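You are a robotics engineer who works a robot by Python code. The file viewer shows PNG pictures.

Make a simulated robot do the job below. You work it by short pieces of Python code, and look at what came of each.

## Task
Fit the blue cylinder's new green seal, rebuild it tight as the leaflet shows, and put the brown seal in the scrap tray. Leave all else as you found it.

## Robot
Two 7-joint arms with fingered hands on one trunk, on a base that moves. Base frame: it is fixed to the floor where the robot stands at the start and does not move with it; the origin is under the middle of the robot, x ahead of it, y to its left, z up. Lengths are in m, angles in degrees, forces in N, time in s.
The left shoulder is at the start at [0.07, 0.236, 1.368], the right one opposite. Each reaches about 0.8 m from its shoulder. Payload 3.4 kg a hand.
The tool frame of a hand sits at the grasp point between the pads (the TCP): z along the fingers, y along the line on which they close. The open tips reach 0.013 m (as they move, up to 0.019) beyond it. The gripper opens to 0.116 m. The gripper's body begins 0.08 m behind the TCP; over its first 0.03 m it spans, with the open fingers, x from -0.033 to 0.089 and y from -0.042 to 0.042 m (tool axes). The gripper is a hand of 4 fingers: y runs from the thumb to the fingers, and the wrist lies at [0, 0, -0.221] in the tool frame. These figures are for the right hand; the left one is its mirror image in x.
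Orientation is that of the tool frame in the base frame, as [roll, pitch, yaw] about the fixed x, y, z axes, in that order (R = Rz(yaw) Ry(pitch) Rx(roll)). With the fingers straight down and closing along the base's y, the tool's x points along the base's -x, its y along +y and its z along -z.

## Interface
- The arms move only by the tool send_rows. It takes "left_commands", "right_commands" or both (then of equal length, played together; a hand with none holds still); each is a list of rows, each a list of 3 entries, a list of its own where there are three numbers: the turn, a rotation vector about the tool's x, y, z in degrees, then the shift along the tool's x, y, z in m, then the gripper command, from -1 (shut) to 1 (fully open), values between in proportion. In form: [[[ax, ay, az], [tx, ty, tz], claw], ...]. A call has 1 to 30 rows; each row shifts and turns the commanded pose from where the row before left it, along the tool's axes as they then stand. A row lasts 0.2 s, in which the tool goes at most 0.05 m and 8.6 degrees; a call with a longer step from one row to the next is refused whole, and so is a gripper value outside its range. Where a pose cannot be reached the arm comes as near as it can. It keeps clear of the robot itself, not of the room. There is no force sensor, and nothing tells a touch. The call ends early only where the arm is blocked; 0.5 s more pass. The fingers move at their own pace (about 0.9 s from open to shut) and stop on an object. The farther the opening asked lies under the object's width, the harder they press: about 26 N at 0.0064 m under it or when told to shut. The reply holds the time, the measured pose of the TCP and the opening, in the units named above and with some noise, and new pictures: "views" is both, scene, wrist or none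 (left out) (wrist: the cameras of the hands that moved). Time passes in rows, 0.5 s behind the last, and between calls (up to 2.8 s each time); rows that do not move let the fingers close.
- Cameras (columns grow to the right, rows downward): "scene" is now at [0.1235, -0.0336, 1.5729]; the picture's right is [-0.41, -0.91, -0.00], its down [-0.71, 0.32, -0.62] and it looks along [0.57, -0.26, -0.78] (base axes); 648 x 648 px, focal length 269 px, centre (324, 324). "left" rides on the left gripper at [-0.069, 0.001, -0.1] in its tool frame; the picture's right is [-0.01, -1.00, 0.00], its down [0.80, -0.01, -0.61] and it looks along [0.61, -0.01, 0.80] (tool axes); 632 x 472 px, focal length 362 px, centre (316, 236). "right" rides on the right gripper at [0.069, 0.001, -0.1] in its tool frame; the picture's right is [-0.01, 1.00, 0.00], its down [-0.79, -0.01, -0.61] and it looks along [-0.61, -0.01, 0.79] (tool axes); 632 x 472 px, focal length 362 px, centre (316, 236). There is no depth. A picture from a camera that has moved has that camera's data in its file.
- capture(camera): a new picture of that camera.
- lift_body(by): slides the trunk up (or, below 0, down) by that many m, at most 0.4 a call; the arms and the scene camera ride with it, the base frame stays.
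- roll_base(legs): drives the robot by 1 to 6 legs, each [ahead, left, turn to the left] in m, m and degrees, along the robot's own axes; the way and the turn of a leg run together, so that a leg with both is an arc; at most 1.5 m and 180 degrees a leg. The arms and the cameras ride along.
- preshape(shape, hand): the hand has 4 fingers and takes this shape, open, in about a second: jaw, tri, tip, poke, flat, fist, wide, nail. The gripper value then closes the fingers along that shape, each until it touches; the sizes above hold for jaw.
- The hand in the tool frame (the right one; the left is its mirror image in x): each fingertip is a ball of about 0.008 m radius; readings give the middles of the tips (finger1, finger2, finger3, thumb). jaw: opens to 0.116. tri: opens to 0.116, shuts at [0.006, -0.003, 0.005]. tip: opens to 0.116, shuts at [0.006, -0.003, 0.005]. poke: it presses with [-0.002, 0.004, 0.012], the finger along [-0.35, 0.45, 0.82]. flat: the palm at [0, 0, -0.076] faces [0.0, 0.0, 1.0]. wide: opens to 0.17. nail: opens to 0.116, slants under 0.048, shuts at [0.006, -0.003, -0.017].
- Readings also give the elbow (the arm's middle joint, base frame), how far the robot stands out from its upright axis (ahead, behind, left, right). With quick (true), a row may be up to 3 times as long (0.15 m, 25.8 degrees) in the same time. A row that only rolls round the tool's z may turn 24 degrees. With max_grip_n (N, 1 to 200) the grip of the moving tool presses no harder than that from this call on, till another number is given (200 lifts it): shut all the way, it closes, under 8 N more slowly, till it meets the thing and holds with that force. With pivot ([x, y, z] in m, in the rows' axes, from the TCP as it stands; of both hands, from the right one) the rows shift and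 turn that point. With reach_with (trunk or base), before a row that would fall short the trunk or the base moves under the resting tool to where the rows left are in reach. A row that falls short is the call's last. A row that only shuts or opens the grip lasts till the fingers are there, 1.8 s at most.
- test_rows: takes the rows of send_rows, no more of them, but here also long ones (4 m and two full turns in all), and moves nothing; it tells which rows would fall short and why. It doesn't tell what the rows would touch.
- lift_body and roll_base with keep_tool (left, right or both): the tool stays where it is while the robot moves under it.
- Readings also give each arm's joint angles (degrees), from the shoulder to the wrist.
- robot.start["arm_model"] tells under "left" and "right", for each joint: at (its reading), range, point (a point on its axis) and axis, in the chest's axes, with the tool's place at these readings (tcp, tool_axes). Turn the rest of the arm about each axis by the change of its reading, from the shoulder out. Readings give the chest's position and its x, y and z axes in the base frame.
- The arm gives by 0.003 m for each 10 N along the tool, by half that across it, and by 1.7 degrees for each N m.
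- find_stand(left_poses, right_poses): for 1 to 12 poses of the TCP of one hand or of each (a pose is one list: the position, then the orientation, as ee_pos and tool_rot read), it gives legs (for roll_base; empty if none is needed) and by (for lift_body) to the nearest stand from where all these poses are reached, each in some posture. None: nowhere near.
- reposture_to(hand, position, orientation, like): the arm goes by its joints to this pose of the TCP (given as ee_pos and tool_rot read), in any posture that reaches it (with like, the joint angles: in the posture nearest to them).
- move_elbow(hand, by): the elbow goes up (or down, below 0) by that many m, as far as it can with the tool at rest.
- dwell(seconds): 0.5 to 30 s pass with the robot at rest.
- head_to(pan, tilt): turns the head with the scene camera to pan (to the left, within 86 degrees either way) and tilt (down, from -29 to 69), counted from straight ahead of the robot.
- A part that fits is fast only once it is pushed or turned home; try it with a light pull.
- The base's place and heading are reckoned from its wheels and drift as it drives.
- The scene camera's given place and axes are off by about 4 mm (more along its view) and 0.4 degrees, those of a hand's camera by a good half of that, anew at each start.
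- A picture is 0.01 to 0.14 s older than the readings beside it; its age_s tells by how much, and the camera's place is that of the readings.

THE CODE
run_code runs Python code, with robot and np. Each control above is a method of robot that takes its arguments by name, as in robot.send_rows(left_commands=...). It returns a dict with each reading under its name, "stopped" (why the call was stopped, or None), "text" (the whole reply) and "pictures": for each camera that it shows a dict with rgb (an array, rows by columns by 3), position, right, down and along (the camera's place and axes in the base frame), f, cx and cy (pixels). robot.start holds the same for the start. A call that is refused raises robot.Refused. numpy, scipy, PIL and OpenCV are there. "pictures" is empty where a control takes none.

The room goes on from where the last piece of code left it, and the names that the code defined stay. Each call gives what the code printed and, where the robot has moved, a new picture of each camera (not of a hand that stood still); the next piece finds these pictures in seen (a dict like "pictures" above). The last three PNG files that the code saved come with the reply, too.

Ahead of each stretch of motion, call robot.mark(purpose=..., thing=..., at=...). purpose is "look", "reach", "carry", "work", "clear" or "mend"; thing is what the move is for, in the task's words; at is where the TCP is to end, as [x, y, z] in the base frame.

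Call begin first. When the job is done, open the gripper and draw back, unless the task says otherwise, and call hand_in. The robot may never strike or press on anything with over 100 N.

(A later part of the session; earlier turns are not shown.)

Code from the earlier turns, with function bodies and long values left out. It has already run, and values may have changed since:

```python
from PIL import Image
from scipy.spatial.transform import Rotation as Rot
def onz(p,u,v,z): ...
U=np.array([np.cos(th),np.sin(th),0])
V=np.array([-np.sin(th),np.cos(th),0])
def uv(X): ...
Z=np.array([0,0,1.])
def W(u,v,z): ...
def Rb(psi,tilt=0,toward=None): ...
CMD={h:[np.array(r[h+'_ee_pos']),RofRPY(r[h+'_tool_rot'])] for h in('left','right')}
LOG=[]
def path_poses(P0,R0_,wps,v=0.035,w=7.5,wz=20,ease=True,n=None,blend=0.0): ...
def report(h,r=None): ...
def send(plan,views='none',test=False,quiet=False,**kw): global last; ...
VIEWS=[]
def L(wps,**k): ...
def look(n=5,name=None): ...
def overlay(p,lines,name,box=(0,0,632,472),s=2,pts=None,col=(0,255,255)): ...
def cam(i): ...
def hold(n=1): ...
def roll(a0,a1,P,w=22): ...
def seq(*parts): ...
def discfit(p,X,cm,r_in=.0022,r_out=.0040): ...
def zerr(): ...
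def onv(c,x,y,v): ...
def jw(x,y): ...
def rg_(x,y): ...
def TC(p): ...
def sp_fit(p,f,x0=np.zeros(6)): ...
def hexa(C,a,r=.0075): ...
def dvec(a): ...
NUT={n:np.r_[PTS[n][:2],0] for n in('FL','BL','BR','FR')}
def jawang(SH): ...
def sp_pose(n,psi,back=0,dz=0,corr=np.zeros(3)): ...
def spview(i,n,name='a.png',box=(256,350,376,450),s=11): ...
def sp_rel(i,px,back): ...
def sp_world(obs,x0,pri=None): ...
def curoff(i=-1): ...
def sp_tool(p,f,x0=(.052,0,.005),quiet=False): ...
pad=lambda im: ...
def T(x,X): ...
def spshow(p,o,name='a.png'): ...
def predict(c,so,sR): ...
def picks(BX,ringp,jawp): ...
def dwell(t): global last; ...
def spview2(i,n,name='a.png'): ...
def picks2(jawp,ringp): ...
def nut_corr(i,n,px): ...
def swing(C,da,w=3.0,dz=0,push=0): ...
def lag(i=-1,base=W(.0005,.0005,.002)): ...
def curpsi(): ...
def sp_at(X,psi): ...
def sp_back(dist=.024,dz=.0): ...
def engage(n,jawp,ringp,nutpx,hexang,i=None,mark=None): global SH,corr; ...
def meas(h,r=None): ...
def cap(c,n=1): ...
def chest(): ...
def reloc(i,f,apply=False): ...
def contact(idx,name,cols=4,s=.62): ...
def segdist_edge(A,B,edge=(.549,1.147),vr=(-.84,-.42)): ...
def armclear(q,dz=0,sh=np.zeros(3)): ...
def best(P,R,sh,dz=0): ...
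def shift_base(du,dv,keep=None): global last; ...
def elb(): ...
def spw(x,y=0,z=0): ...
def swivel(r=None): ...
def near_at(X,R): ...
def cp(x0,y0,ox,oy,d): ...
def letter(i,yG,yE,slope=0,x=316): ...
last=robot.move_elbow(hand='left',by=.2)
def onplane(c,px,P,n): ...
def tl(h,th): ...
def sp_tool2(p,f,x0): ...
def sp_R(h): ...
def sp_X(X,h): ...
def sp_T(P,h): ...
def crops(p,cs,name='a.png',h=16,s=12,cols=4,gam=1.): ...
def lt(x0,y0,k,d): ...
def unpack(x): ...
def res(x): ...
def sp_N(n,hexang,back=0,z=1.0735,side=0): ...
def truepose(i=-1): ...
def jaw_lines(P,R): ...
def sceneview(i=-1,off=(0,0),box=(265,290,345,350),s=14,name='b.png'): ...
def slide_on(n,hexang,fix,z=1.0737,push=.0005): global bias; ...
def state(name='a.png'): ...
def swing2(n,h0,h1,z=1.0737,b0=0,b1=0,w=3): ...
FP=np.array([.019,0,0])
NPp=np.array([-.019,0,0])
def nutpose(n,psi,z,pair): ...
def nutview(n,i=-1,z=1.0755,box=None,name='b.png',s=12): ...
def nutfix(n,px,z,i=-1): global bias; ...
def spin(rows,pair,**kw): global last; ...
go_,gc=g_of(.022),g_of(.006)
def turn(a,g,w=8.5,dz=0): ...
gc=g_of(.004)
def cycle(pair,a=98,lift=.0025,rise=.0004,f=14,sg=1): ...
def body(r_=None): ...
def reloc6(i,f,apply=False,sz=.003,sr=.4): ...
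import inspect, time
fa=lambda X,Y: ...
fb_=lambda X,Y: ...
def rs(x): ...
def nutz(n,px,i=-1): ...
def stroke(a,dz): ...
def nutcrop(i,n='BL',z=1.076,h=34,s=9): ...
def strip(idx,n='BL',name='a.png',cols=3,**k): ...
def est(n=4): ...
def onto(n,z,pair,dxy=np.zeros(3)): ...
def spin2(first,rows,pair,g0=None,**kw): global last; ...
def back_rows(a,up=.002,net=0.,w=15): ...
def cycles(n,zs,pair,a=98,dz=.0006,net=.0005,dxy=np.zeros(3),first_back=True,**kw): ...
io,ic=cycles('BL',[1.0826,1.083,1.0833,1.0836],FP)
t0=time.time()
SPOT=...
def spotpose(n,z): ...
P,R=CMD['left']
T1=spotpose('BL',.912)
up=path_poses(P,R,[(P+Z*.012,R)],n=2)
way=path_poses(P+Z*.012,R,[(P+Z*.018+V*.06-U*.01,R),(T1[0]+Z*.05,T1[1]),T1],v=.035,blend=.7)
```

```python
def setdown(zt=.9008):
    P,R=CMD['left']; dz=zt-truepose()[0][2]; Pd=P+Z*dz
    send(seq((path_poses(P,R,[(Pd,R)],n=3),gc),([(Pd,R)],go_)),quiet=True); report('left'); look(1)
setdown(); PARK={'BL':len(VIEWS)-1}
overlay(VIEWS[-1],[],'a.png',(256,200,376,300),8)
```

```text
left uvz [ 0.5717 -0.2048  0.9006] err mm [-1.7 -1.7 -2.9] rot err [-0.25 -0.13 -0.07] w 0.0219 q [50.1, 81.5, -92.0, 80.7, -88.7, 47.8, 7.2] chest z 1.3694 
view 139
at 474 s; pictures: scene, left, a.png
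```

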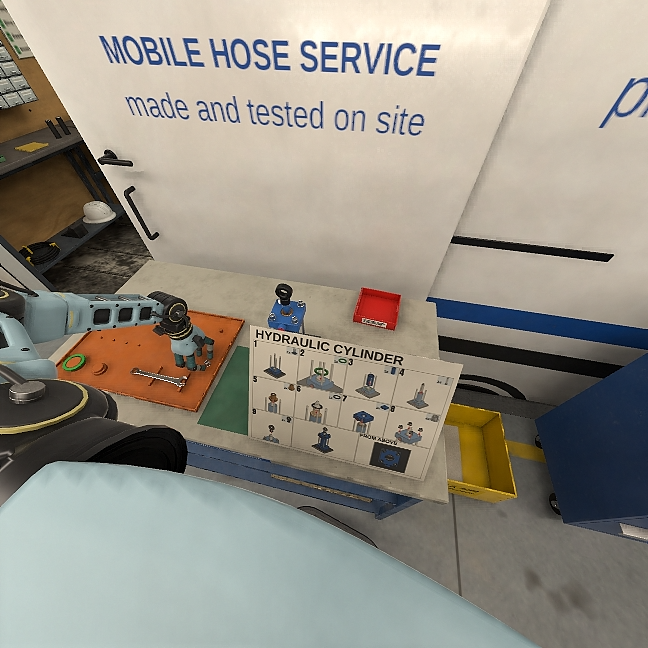

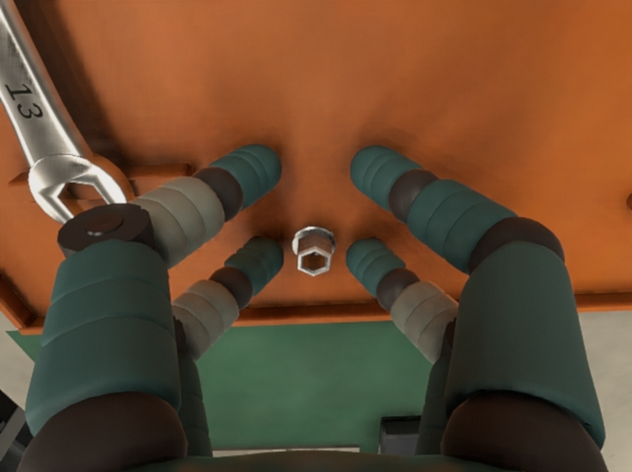

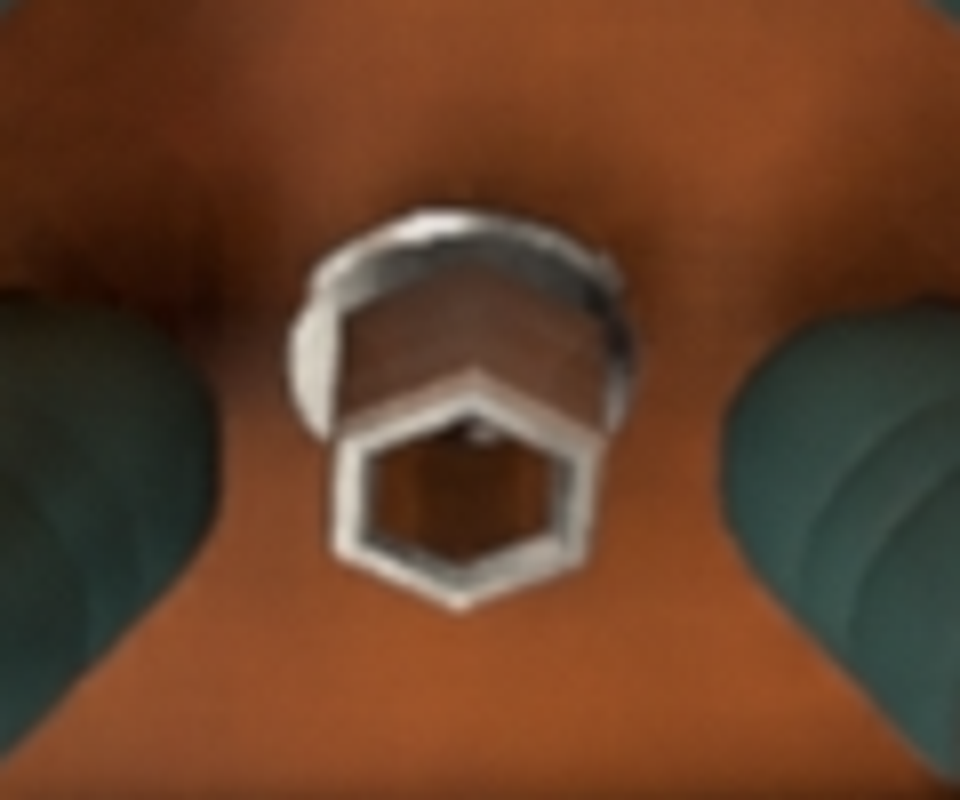

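```python
X=onz(cam(139),314.4,261.3,.8985); print('parked',uv(X)); PK={'BL':np.r_[X[:2],0]}
P,R=CMD['left']; bias=np.array([0,0,-.002])+W(-.001,-.001,0)
pre=nutpose('BR',-80,1.094,FP); pre=(pre[0]+W(.004,-.006,0),pre[1])
robot.mark(purpose='reach',thing='flange nut',at=[float(x) for x in nutpose('BR',-80,1.079,FP)[0]])
poses=path_poses(P,R,[(P+Z*.03,R),(W(.66,-.30,1.08),Rb(45)),(W(.745,-.42,1.125),Rb(-5)),(W(.735,-.515,1.115),Rb(-60)),pre],v=.04,w=8.3,blend=.8)
print(len(poses)); send(seq((poses,go_))); p=look(2,'a.png'); f=nutview('BR')
```

```text
parked [ 0.5713 -0.2239  0.8985]
23
left uvz [ 0.7094 -0.5085  1.0933] err mm [ 0.8 -1.7 -2.7] rot err [-0.11 -0.2  -0.07] w 0.022 q [79.2, 45.9, -83.5, 79.9, -97.3, 87.2, -123.8] chest z 1.3697 
view 140
box (279, 200, 369, 280) pred [324.9 250.7]
at 480 s; pictures: scene, left, a.png, b.png
```

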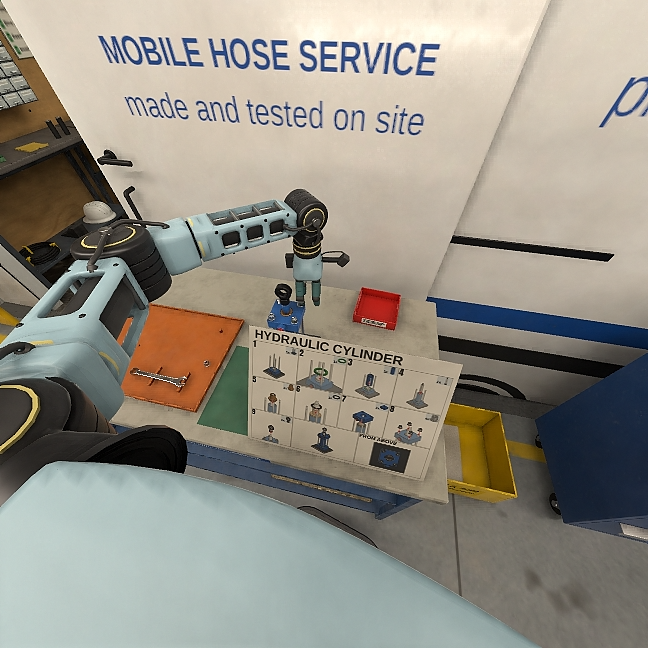

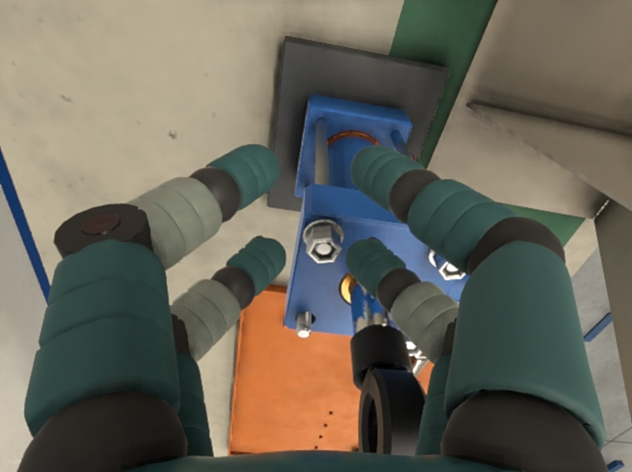

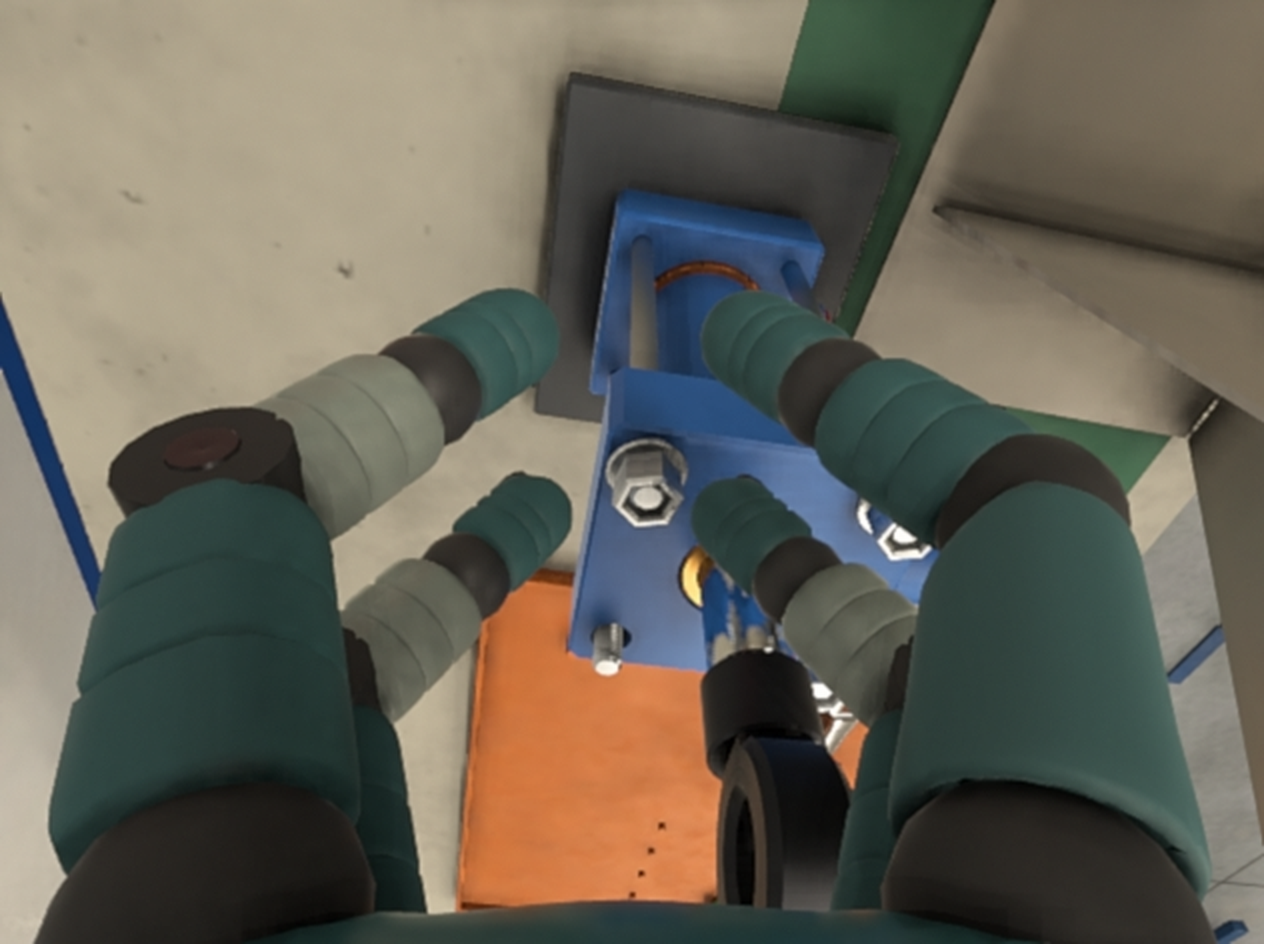

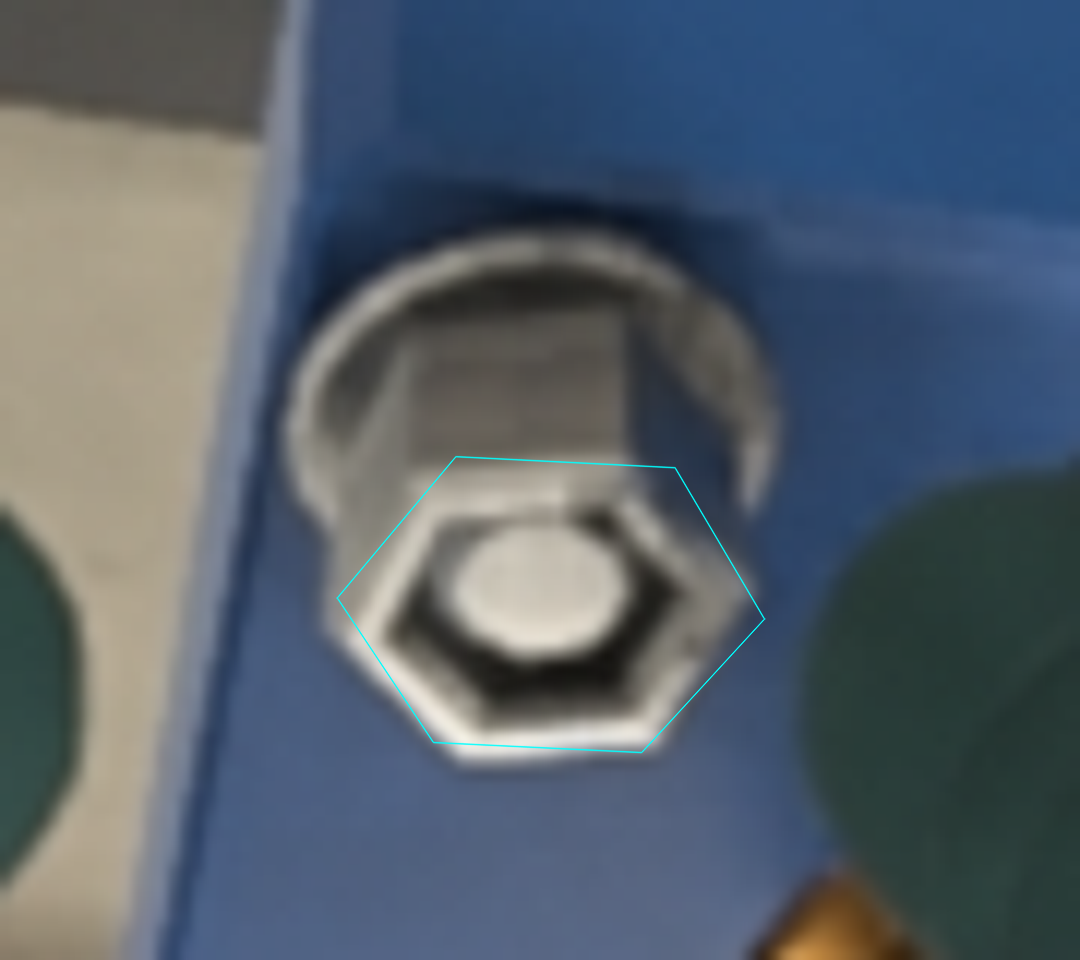

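```python
def cycles(n,zs,pair,a=98,dz=.0005,net=.0005,dxy=np.zeros(3),first_back=True,closed=True,nl=1,**kw):
    io,ic=[],[]
    for k,z in enumerate(zs):
        if k or first_back:
            spin([(0,0,go_)]+back_rows(-a,up=.0025,net=net),pair,quick=True)
            if last['stopped']: break
            look(nl)
        io.append(len(VIEWS)-1); tl_=np.array(last['chest axes'])[2,:2]*1000
        if np.abs(tl_-[2.8,-1]).max()>2.4: print('LEAN',tl_); break
        spin2(onto(n,z,pair,dxy),stroke(a,dz),pair,**kw)
        if closed or k==len(zs)-1: look(1); ic.append(len(VIEWS)-1)
        tl_=np.array(last['chest axes'])[2,:2]*1000; ft=np.array(last['left_fingertips']); j=[1,2] if pair[0]>0 else [0,3]; gap=ft[j[0],1]-ft[j[1],1]-.016
        print('  t',last['time_s'],'gap',round(gap*1000,1),'z',round(meas('left')[0][2],4),'tilt',tl_.round(1))
        if last['stopped'] or np.abs(tl_-[2.8,-1]).max()>2.6: print('LEAN/STOP'); break
        if gap<.008: print('MISSED'); break
    return io,ic
P,R=CMD['left']; Pt,Rt=truepose(); R1=Rb(-84)
tg=(P+(NUT['BR']+Z*1.0815-R1@FP-Pt),R1)
send(seq((path_poses(P,R,[(tg[0]+Z*.004,R1),tg],n=3),go_)),quiet=True); look(2)
robot.mark(purpose='work',thing='flange nut',at=[float(x) for x in nutpose('BR',14,1.085,FP)[0]])
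io,ic=cycles('BR',[1.0788,1.079],FP,first_back=False,nl=2,net=.0015); strip(io+ic,'BR',h=30,z=1.075,cols=4,s=7)
```

```text
view 141
corr [ 0.2 -1.3 -1.8] chest z 1.3697
view 142
  t 485.1 gap 8.5 z 1.0788 tilt [ 2.  -0.9]
view 143
corr [ 1.   0.6 -1.6] chest z 1.3679
view 144
  t 496.3 gap 9.0 z 1.0804 tilt [ 2.9 -1.6]
at 497 s; pictures: scene, left, a.png
```

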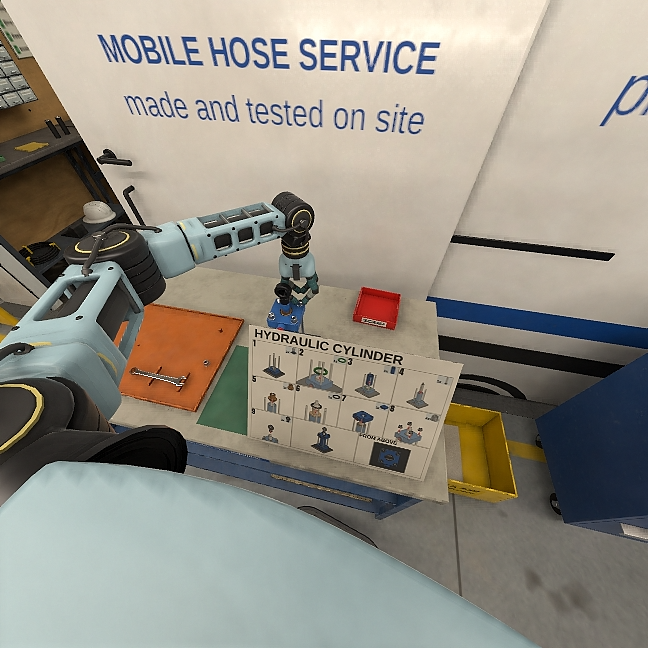

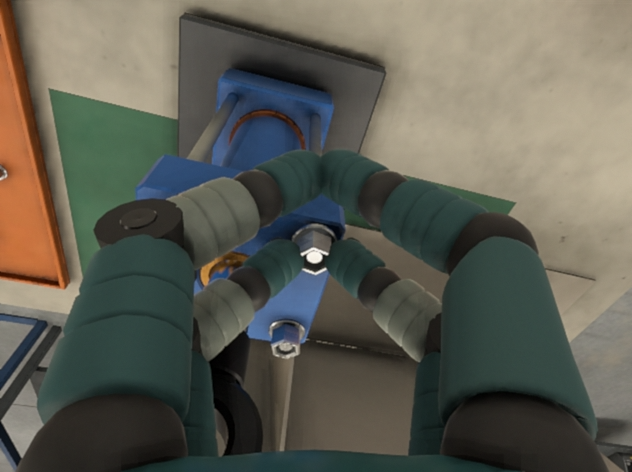

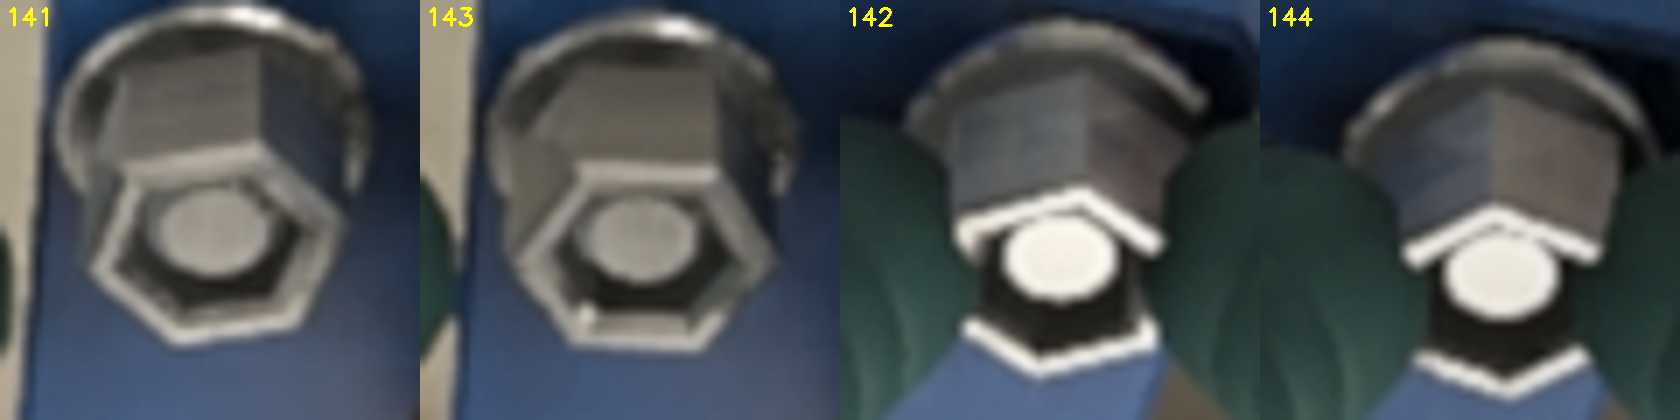

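```python
src=inspect.getsource(cycles).replace('gap<.008','gap<.004'); exec(src)
spin([(0,0,go_)]+back_rows(-112,up=.0025,net=.001,w=12),FP,quick=True); look(2,'b.png'); body()
io,ic=cycles('BR',[1.0793],FP,a=111,first_back=False); strip([143]+io+[144]+ic,'BR',h=30,z=1.075,cols=4,s=7)
```

```text
view 145
502.3 err [-1.2 -2.9 -2.2] chest [ 0.1176 -0.6531  1.3693] [-0.0304, -0.6627, -24.9] tilt [ 2.3 -1.9]
corr [ 0.5  1.6 -1.8] chest z 1.3693
view 146
  t 506.6 gap 8.3 z 1.0796 tilt [ 2.8 -1.6]
at 507 s; pictures: scene, b.png, a.png
```

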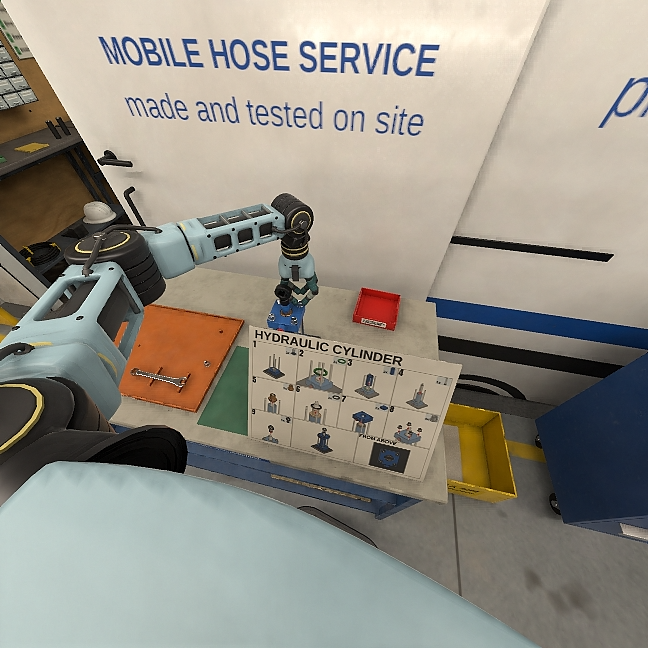

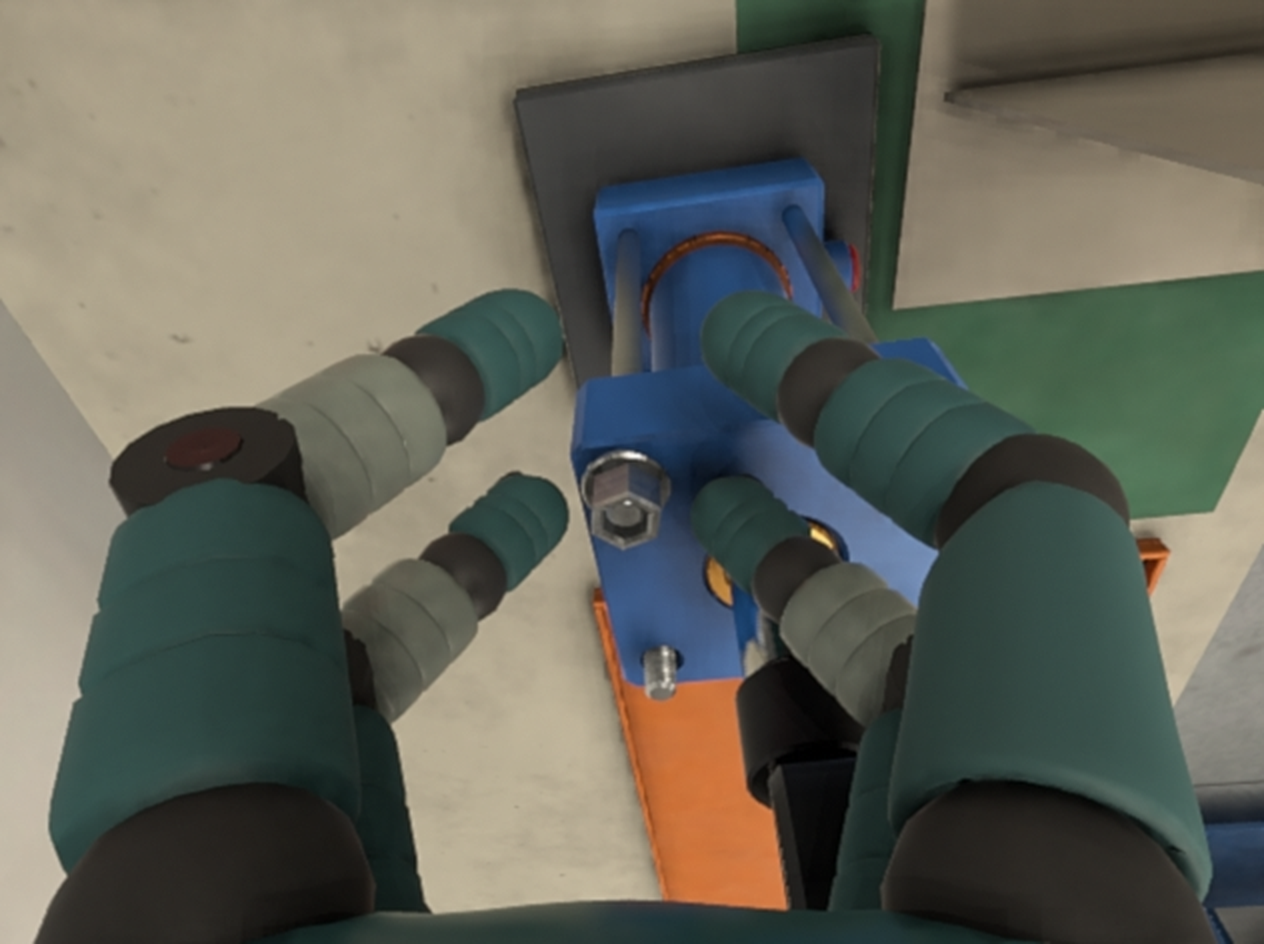

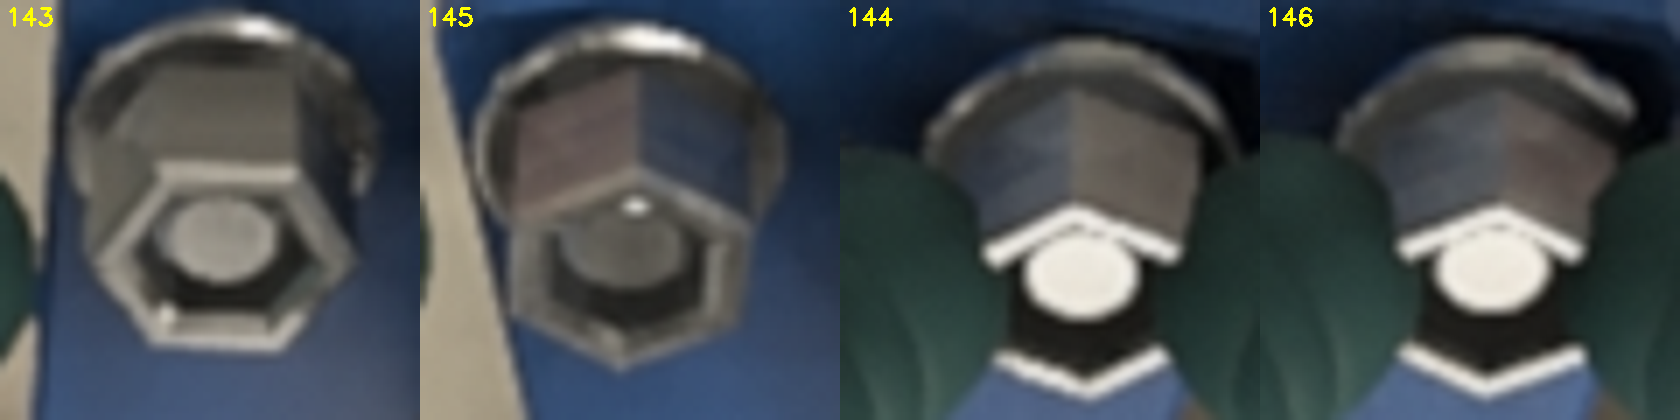

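```python
t0=time.time()
io,ic=cycles('BR',[1.0797,1.080,1.0803,1.0807,1.081],FP,a=111,dz=.0007,closed=False); strip([145]+io+ic,'BR',h=30,z=1.076,cols=4,s=7); print(time.time()-t0)
```

```text
view 147
corr [-0.1  1.3 -0. ] chest z 1.3716
  t 514.1 gap 8.0 z 1.0793 tilt [ 2.6 -1.8]
view 148
corr [ 0.7  1.  -1.5] chest z 1.3693
  t 521.6 gap 7.0 z 1.08 tilt [ 2.5 -2.1]
view 149
corr [ 0.3  0.6 -1.9] chest z 1.3683
  t 529.1 gap 1.0 z 1.0851 tilt [-1.1 -1.8]
LEAN/STOP
92.61811518669128
at 529 s; pictures: scene, left, a.png
```

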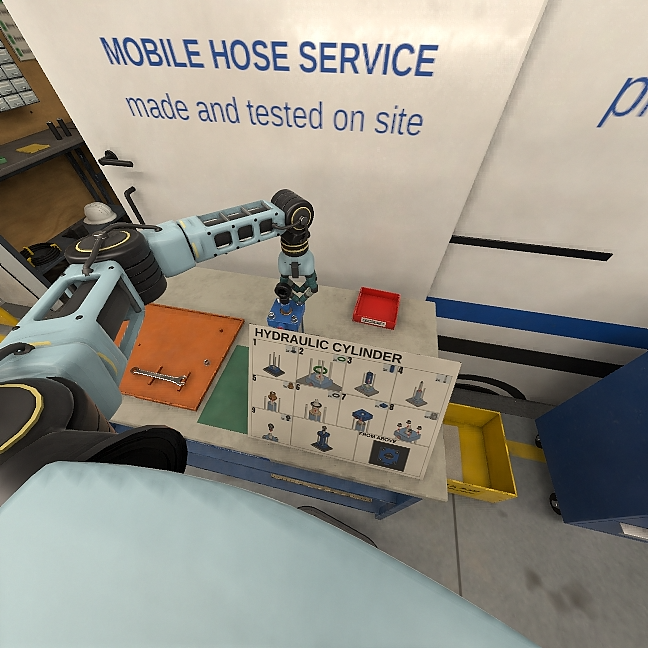

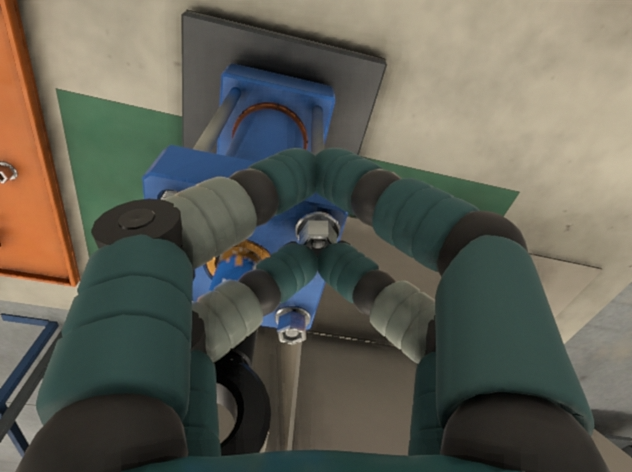

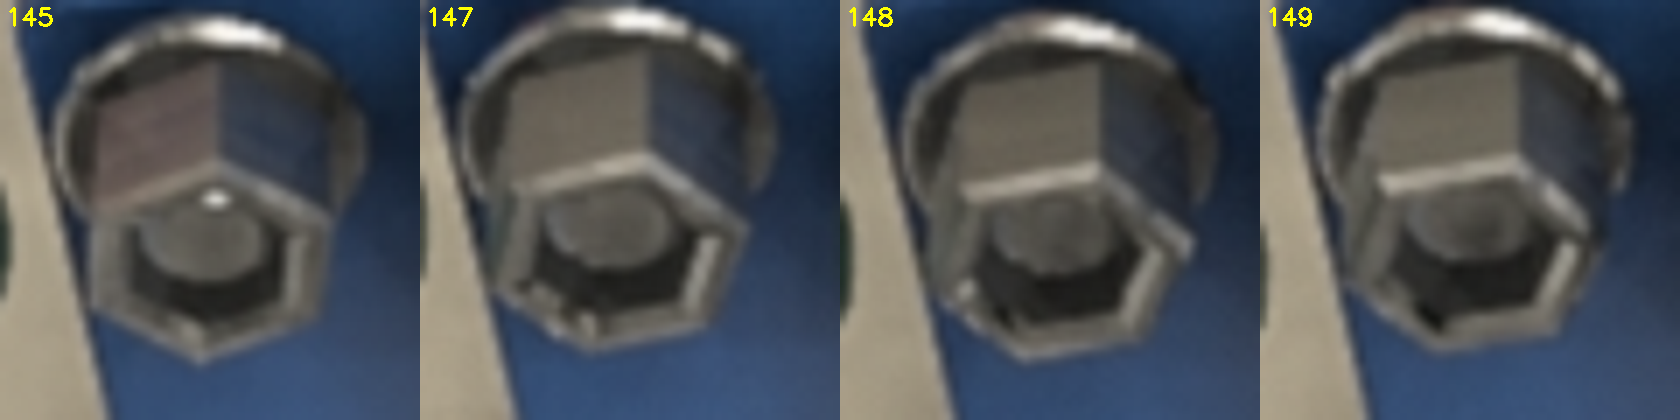

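```python
for c,r in LOG[-14:]:
    ft=np.array(r['left_fingertips'])*1000; P,R=meas('left',r)
    print(r['time_s'],'z',round(P[2],4),'cmdz',round(c['left'][0][2],4),'far',ft[1].round(1),ft[2].round(1),'near',ft[0].round(1),ft[3].round(1),r['chest position'][2])
```

```text
474.2 z 0.9006 cmdz 0.9035 far [19.3 20.7  4.9] [ 19.8 -18.8   5. ] near [-19.7  18.8   5. ] [-18.6 -19.    4.8] 1.3694
480.0 z 1.0933 cmdz 1.096 far [18.5 19.1  5.3] [ 18.6 -18.8   3.9] near [-19.7  18.8   5. ] [-18.6 -19.    4.8] 1.3697
480.9 z 1.0813 cmdz 1.0838 far [18.5 19.1  5.3] [ 18.6 -18.8   3.9] near [-19.7  18.8   5. ] [-18.6 -19.    4.8] 1.3697
485.1 z 1.0788 cmdz 1.0824 far [19.3 12.2  5. ] [ 19.4 -12.3   4.6] near [-18.8  10.    5.1] [-18.9  -9.8   4.6] 1.3731
487.9 z 1.0807 cmdz 1.0839 far [19.5 19.2  4.1] [ 19.4 -19.    5.9] near [-18.5  18.9   5.5] [-19.6 -18.9   5.3] 1.3679
496.3 z 1.0804 cmdz 1.0828 far [19.4 12.6  3.9] [ 19.5 -12.4   3.8] near [-18.7   3.4   0.9] [-18.9  -7.3   1.7] 1.3685
502.3 z 1.0816 cmdz 1.0838 far [18.1 18.8  5. ] [ 18.5 -19.9   5.3] near [-19.9  19.2   4. ] [-18.7 -19.3   4.3] 1.3693
506.6 z 1.0796 cmdz 1.0824 far [18.7 10.9  4.6] [ 19.6 -13.4   3.3] near [-20.    4.8   0.1] [-19.5  -6.5   2.5] 1.3709
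509.8 z 1.0788 cmdz 1.0829 far [19.3 18.9  4.8] [ 19. -19.   5.] near [-19.   18.6   3.5] [-19.3 -19.3   5.6] 1.3716
514.1 z 1.0793 cmdz 1.0836 far [19.1  9.9  3.8] [ 19.9 -14.1   3.7] near [-18.9   6.6   1.5] [-19.1  -4.5   2.3] 1.37
517.4 z 1.0822 cmdz 1.0841 far [18.3 18.6  5.4] [ 20.  -18.7   3.9] near [-19.4  17.6   5.2] [-18.9 -19.5   4.4] 1.3693
521.6 z 1.08 cmdz 1.0833 far [18.2  9.6  4.1] [ 18.6 -13.4   4.1] near [-18.9   4.7   1.8] [-18.9  -5.9   2.3] 1.3697
524.8 z 1.0824 cmdz 1.0838 far [19.2 18.8  4.4] [ 19.  -19.5   3.9] near [-19.8  18.3   4.9] [-18.9 -19.    4.8] 1.3683
529.1 z 1.0851 cmdz 1.0826 far [19.3  7.3  0.8] [19.5 -9.7  2.3] near [-19.    5.9   2.5] [-18.4  -5.7   1.7] 1.3668
at 529 s; pictures: none, as the robot has not moved
```

```python
t0=time.time()
io,ic=cycles('BR',[1.0795,1.0798,1.0802],FP,a=112,dz=.0004,closed=True,max_grip_n=11); strip(io+ic,'BR',h=30,z=1.076,cols=3,s=7); print(time.time()-t0)
```

```text
view 150
corr [-0.1  0.  -3.7] chest z 1.3688
view 151
  t 541.1 gap 14.2 z 1.0785 tilt [ 3.5 -1.9]
view 152
corr [1.6 0.5 0.4] chest z 1.3733
view 153
  t 548.8 gap 7.0 z 1.0798 tilt [ 1.1 -2.1]
view 154
corr [-0.3 -0.5 -2.3] chest z 1.3724
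view 155
  t 556.8 gap 8.0 z 1.0788 tilt [ 0.5 -1.5]
110.33351612091064
at 557 s; pictures: scene, left, a.png
```

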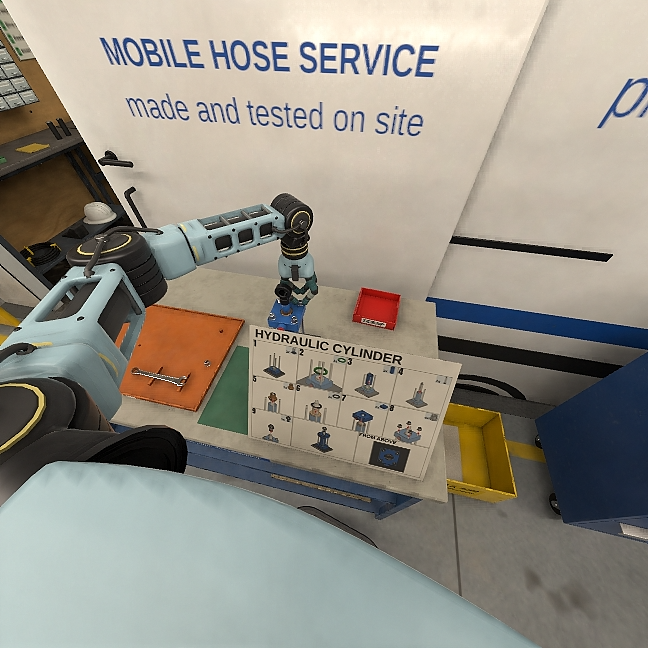

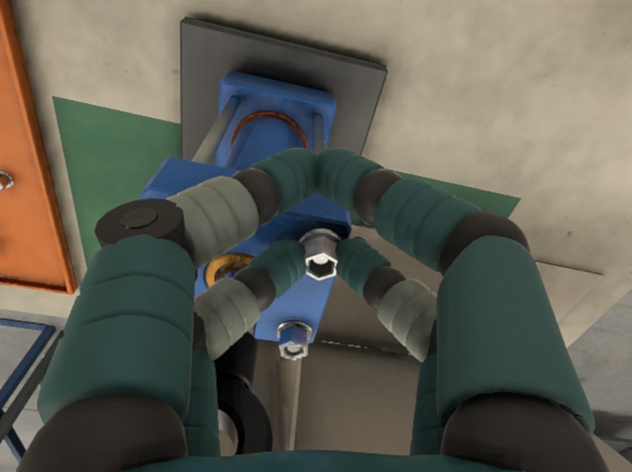

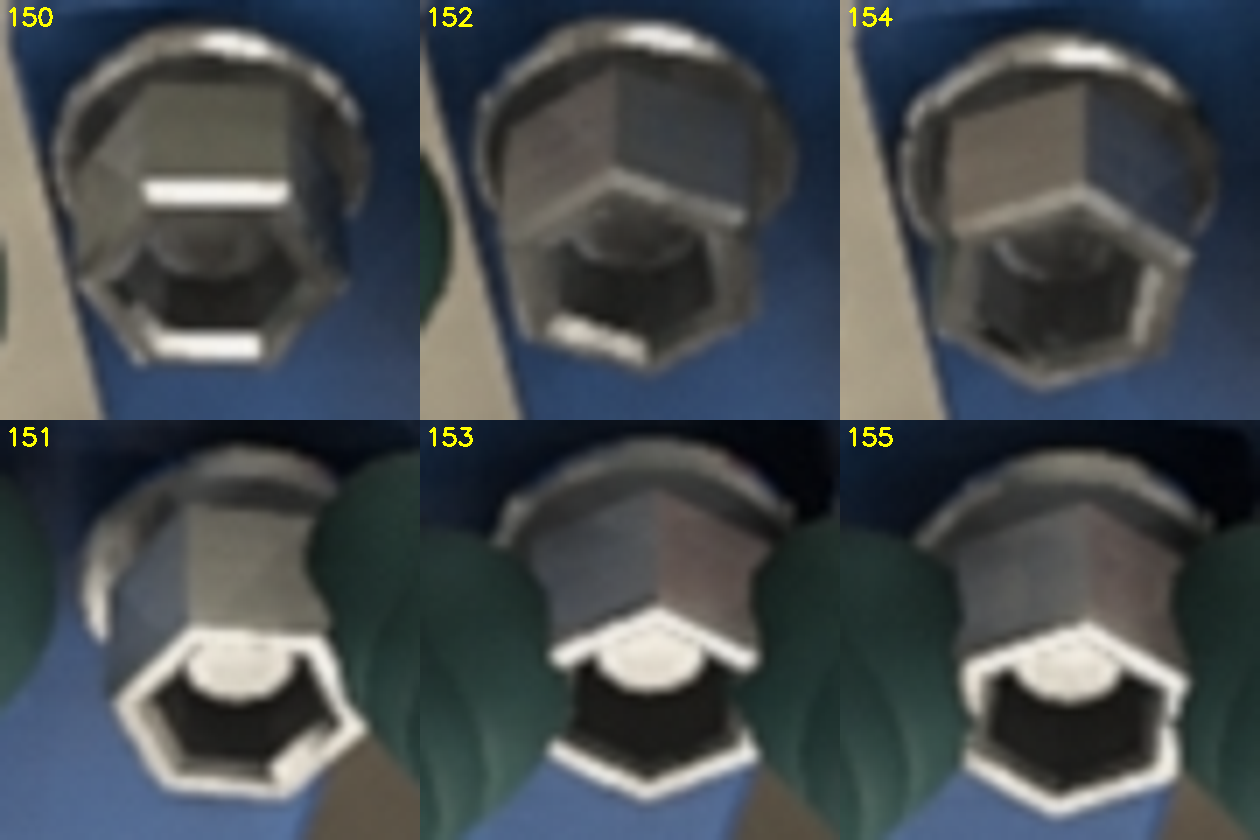

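```python
t0=time.time()
io,ic=cycles('BR',[1.081+.0004*k for k in range(6)],FP,a=112,dz=.0005,closed=False); strip(io+ic,'BR',h=30,z=1.077,cols=4,s=7); print(time.time()-t0)
```

```text
view 156
corr [-2.   0.3  1.8] chest z 1.3702
  t 564.3 gap 7.0 z 1.0802 tilt [-0.5 -1.8]
LEAN/STOP
19.60357642173767
at 564 s; pictures: scene, left, a.png
```

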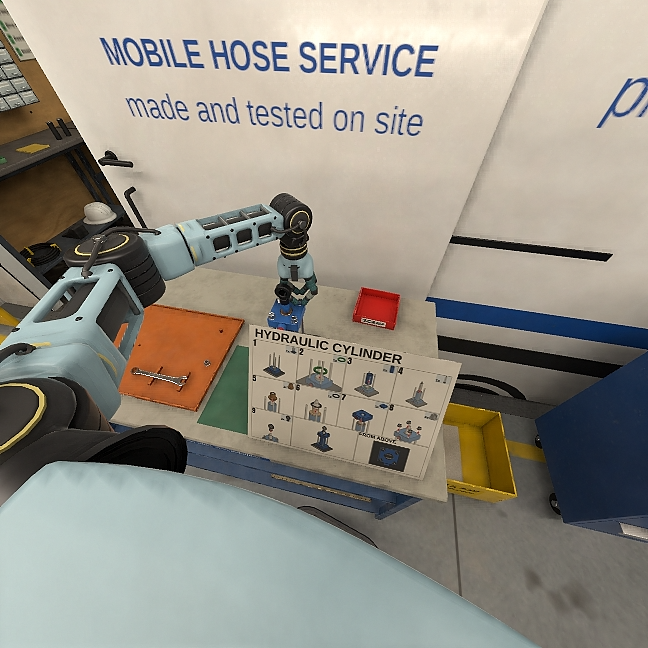

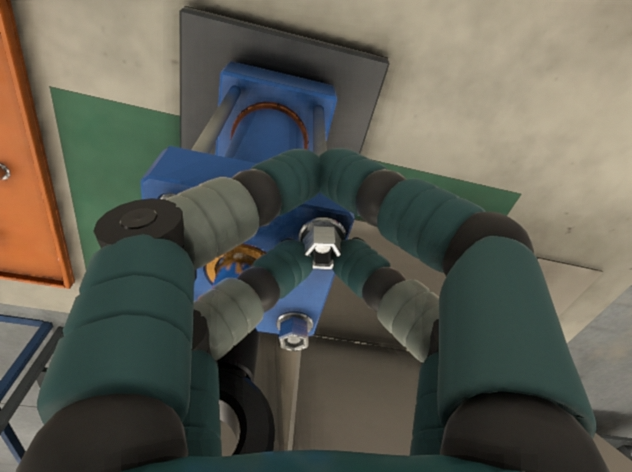

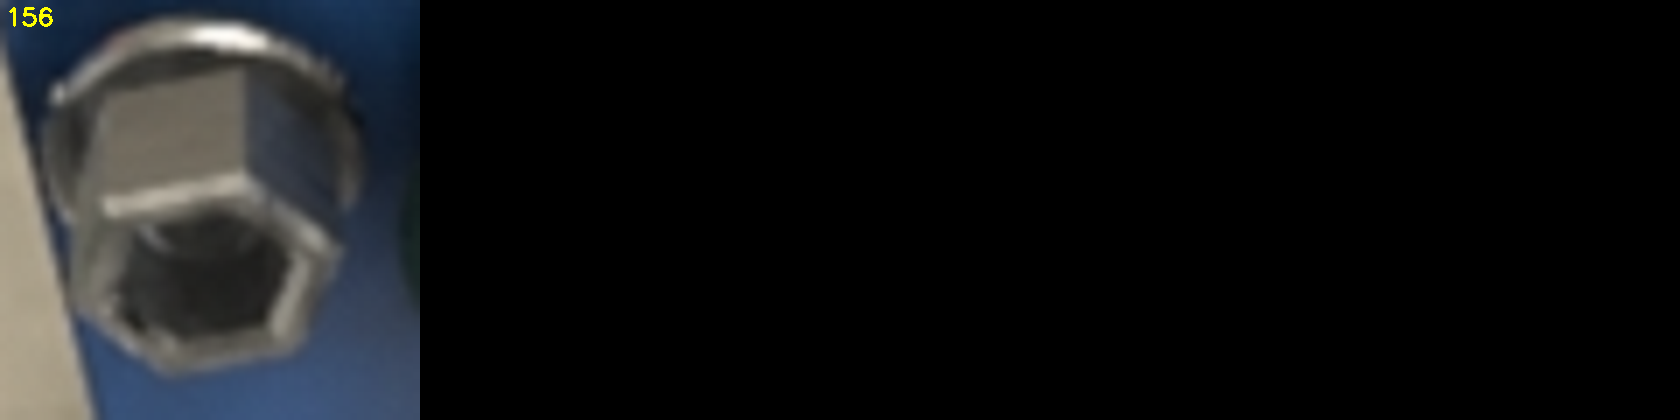

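```python
am=robot.start['arm_model']['left']
print([ (j['range']) for j in am['joints']] if 'joints' in am else am)
print(last['left_joint angles'])
def Rl(psi,lean,pair=FP):
    "yaw psi, wrist leaning toward the idle pair's side"
    return Rb(psi)@Rot.from_euler('y',lean*np.sign(pair[0]),degrees=True).as_matrix()
R_=Rl(0,10); print('tool z',uv(R_[:,2]),'tool x',uv(R_[:,0]))
def lpose(n,psi,z,pair,lean=10,dxy=0):
    R=Rl(psi,lean,pair); B=pair+np.array([0,0,.005]); return (NUT[n]+dxy+Z*(z-.005)-R@B,R)
for n,pair,pss in [('BR',FP,(18,-10,-45,-75,-104)),('BL',FP,(-15,10,45,75,105)),('FR',NPp,(-15,15,45,75,105)),('FL',NPp,(15,-15,-45,-75,-105))]:
    send({'left':([lpose(n,ps,1.081,pair) for ps in pss],go_)},test=True)
```

```text
{'at': [104.99, 15.4, -82.29, 93.31, -74.72, 100.51, -9.68], 'range': [[-66.0, 170.0], [-23.0, 147.0], [-147.0, 147.0], [2.0, 144.0], [-164.0, 164.0], [-115.0, 115.0], [-172.0, 172.0]], 'point': [[0.0666, 0.1709, 0.0], [0.0666, 0.2378, 0.0], [0.143, 0.2596, 0.0206], [0.3275, 0.2831, 0.0744], [0.3705, 0.195, 0.0998], [0.4045, -0.005, 0.1379], [0.4047, -0.005, 0.0829]], 'axis': [[0.0, -1.0, 0.0012], [-0.2609, 0.0012, 0.9654], [-0.9307, -0.2658, -0.2513], [0.293, -0.1306, -0.9472], [-0.1648, 0.9689, -0.1845], [0.9857, 0.1683, 0.0035], [-0.0038, 0.0015, 1.0]], 'slides': [False, False, False, False, False, False, False], 'tcp': [0.4053, -0.0053, -0.0835], 'tool_axes': [[-1.0, -0.0002, -0.0038], [-0.0002, 1.0, -0.0015], [0.0038, -0.0015, -1.0]]}
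[76.0, 48.2, -81.1, 76.8, -98.1, 86.2, -36.2]
tool z [-0.1736  0.     -0.9848] tool x [-0.9848  0.      0.1736]
every row is in reach
left fingertips at the last pose, as now bent (base frame): [[0.564, -0.661, 1.071], [0.583, -0.629, 1.075], [0.563, -0.619, 1.074], [0.553, -0.656, 1.07]]
every row is in reach
left fingertips at the last pose, as now bent (base frame): [[0.581, -0.53, 1.07], [0.58, -0.568, 1.075], [0.602, -0.567, 1.074], [0.593, -0.53, 1.069]]
every row is in reach
left fingertips at the last pose, as now bent (base frame): [[0.515, -0.614, 1.077], [0.514, -0.652, 1.068], [0.536, -0.65, 1.067], [0.527, -0.614, 1.076]]
every row is in reach
left fingertips at the last pose, as now bent (base frame): [[0.536, -0.559, 1.077], [0.556, -0.527, 1.068], [0.536, -0.517, 1.067], [0.525, -0.553, 1.076]]
at 564 s; pictures: scene
```

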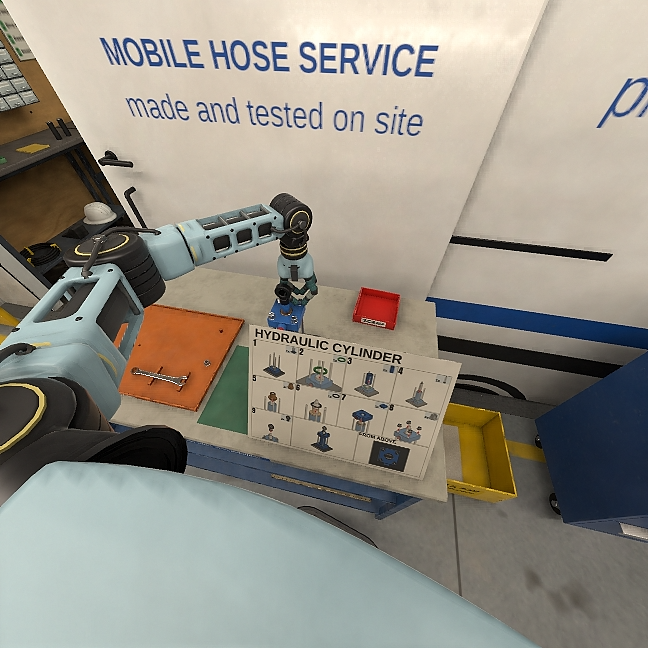

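```python
class S_: pass
S=S_(); S.off=W(0,.0015,.002); S.lean=10
def ease(n):
    wt=np.ones(n)
    if n>=3: wt[0]=wt[-1]=.62
    return np.cumsum(wt)/wt.sum()
def lp(n,psi,z,pair,lean=None): 
    P,R=lpose(n,psi,z,pair,S.lean if lean is None else lean); return (P+S.off,R)
def pinch_true(pair,i=-1):
    P,R=truepose(i); return P+R@(pair+np.array([0,0,.005]))+Z*.005
def ret(n,pair,a1,a0,z1,z0,l1=None,w=14,up=.002):
    "open and swing back from a1 to a0"
    k=int(np.ceil(abs(a1-a0)/w+.76)); s=ease(k); l1=S.lean if l1 is None else l1
    bump=np.minimum(1,np.minimum(np.arange(1,k+1)/1.5,(k-np.arange(1,k+1))/2))*up
    ps=[lp(n,a1+(a0-a1)*x,z1+(z0-z1)*x+b,pair,l1+(S.lean-l1)*min(1,2*x)) for x,b in zip(s,bump)]
    send(seq((hold(1),go_),(ps,go_)),quiet=True,quick=True)
def work(n,pair,a0,a1,z,dz,gxy=.7,w=8.45,**kw):
    "centre, pinch and turn from a0 to a1"
    want=NUT[n]+Z*z; Pc,Rc=CMD['left']; cmdp=Pc+Rc@(pair+np.array([0,0,.005]))+Z*.005
    o=cmdp-pinch_true(pair); S.off=np.r_[(S.off+gxy*(o-S.off))[:2],o[2]]
    k=int(np.ceil(abs(a1-a0)/w+.76)); p0=lp(n,a0,z,pair)
    send(seq(([p0],go_),([p0],gc),([lp(n,a0+(a1-a0)*x,z+dz*x,pair) for x in ease(k)],gc)),quiet=True,**kw)
    tl_=np.array(last['chest axes'])[2,:2]*1000; ft=np.array(last['left_fingertips']); j=[1,2] if pair[0]>0 else [0,3]; gap=ft[j[0],1]-ft[j[1],1]-.016
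    print('  t',last['time_s'],'off',(uv(S.off)*1000).round(1),'gap',round(gap*1000,1),'mid',round((ft[j[0],1]+ft[j[1],1])*500,1),'tilt',tl_.round(1),'chest',last['chest position'][2])
    return not(last['stopped'] or np.abs(tl_-[2.8,-1]).max()>3 or gap<.004)
def run(n,pair,a0,a1,zs,dz=.0005,closed=False,first=True,**kw):
    io,ic=[],[]
    for k,z in enumerate(zs):
        if k or not first:
            ret(n,pair,a1,a0,S.z,z+.0008)
            if last['stopped']: break
            look(1)
        io.append(len(VIEWS)-1)
        ok=work(n,pair,a0,a1,z,dz,**kw); S.z=z+dz
        if closed or k==len(zs)-1 or not ok: look(1); ic.append(len(VIEWS)-1)
        if not ok: print('CHECK'); break
    return io,ic
ret('BR',FP,14,-80,1.0815,1.0825,l1=0); look(2); body()
io,ic=run('BR',FP,-80,18,[1.0815],max_grip_n=14)
io2,ic2=run('BR',FP,-104,18,[1.0818],first=False); strip(io+io2+ic+ic2,'BR',h=32,z=1.077,cols=4,s=6.5); Image.fromarray(VIEWS[io2[0]]['rgb']).save('b.png')
```

```text
view 157
567.4 err [ 0.3 -2.3 -2.2] chest [ 0.1177 -0.6522  1.3699] [-0.0331, -0.6636, -24.9] tilt [ 2.9 -1.3]
  t 575.7 off [0.5 3.  1.2] gap 7.3 mid -1.0 tilt [ 1.9 -1.7] chest 1.3698
view 158
view 159
  t 583.8 off [2.  3.1 2.9] gap 7.6 mid 0.1 tilt [ 2.1 -1.5] chest 1.3702
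view 160
at 584 s; pictures: scene, left, a.png, b.png
```

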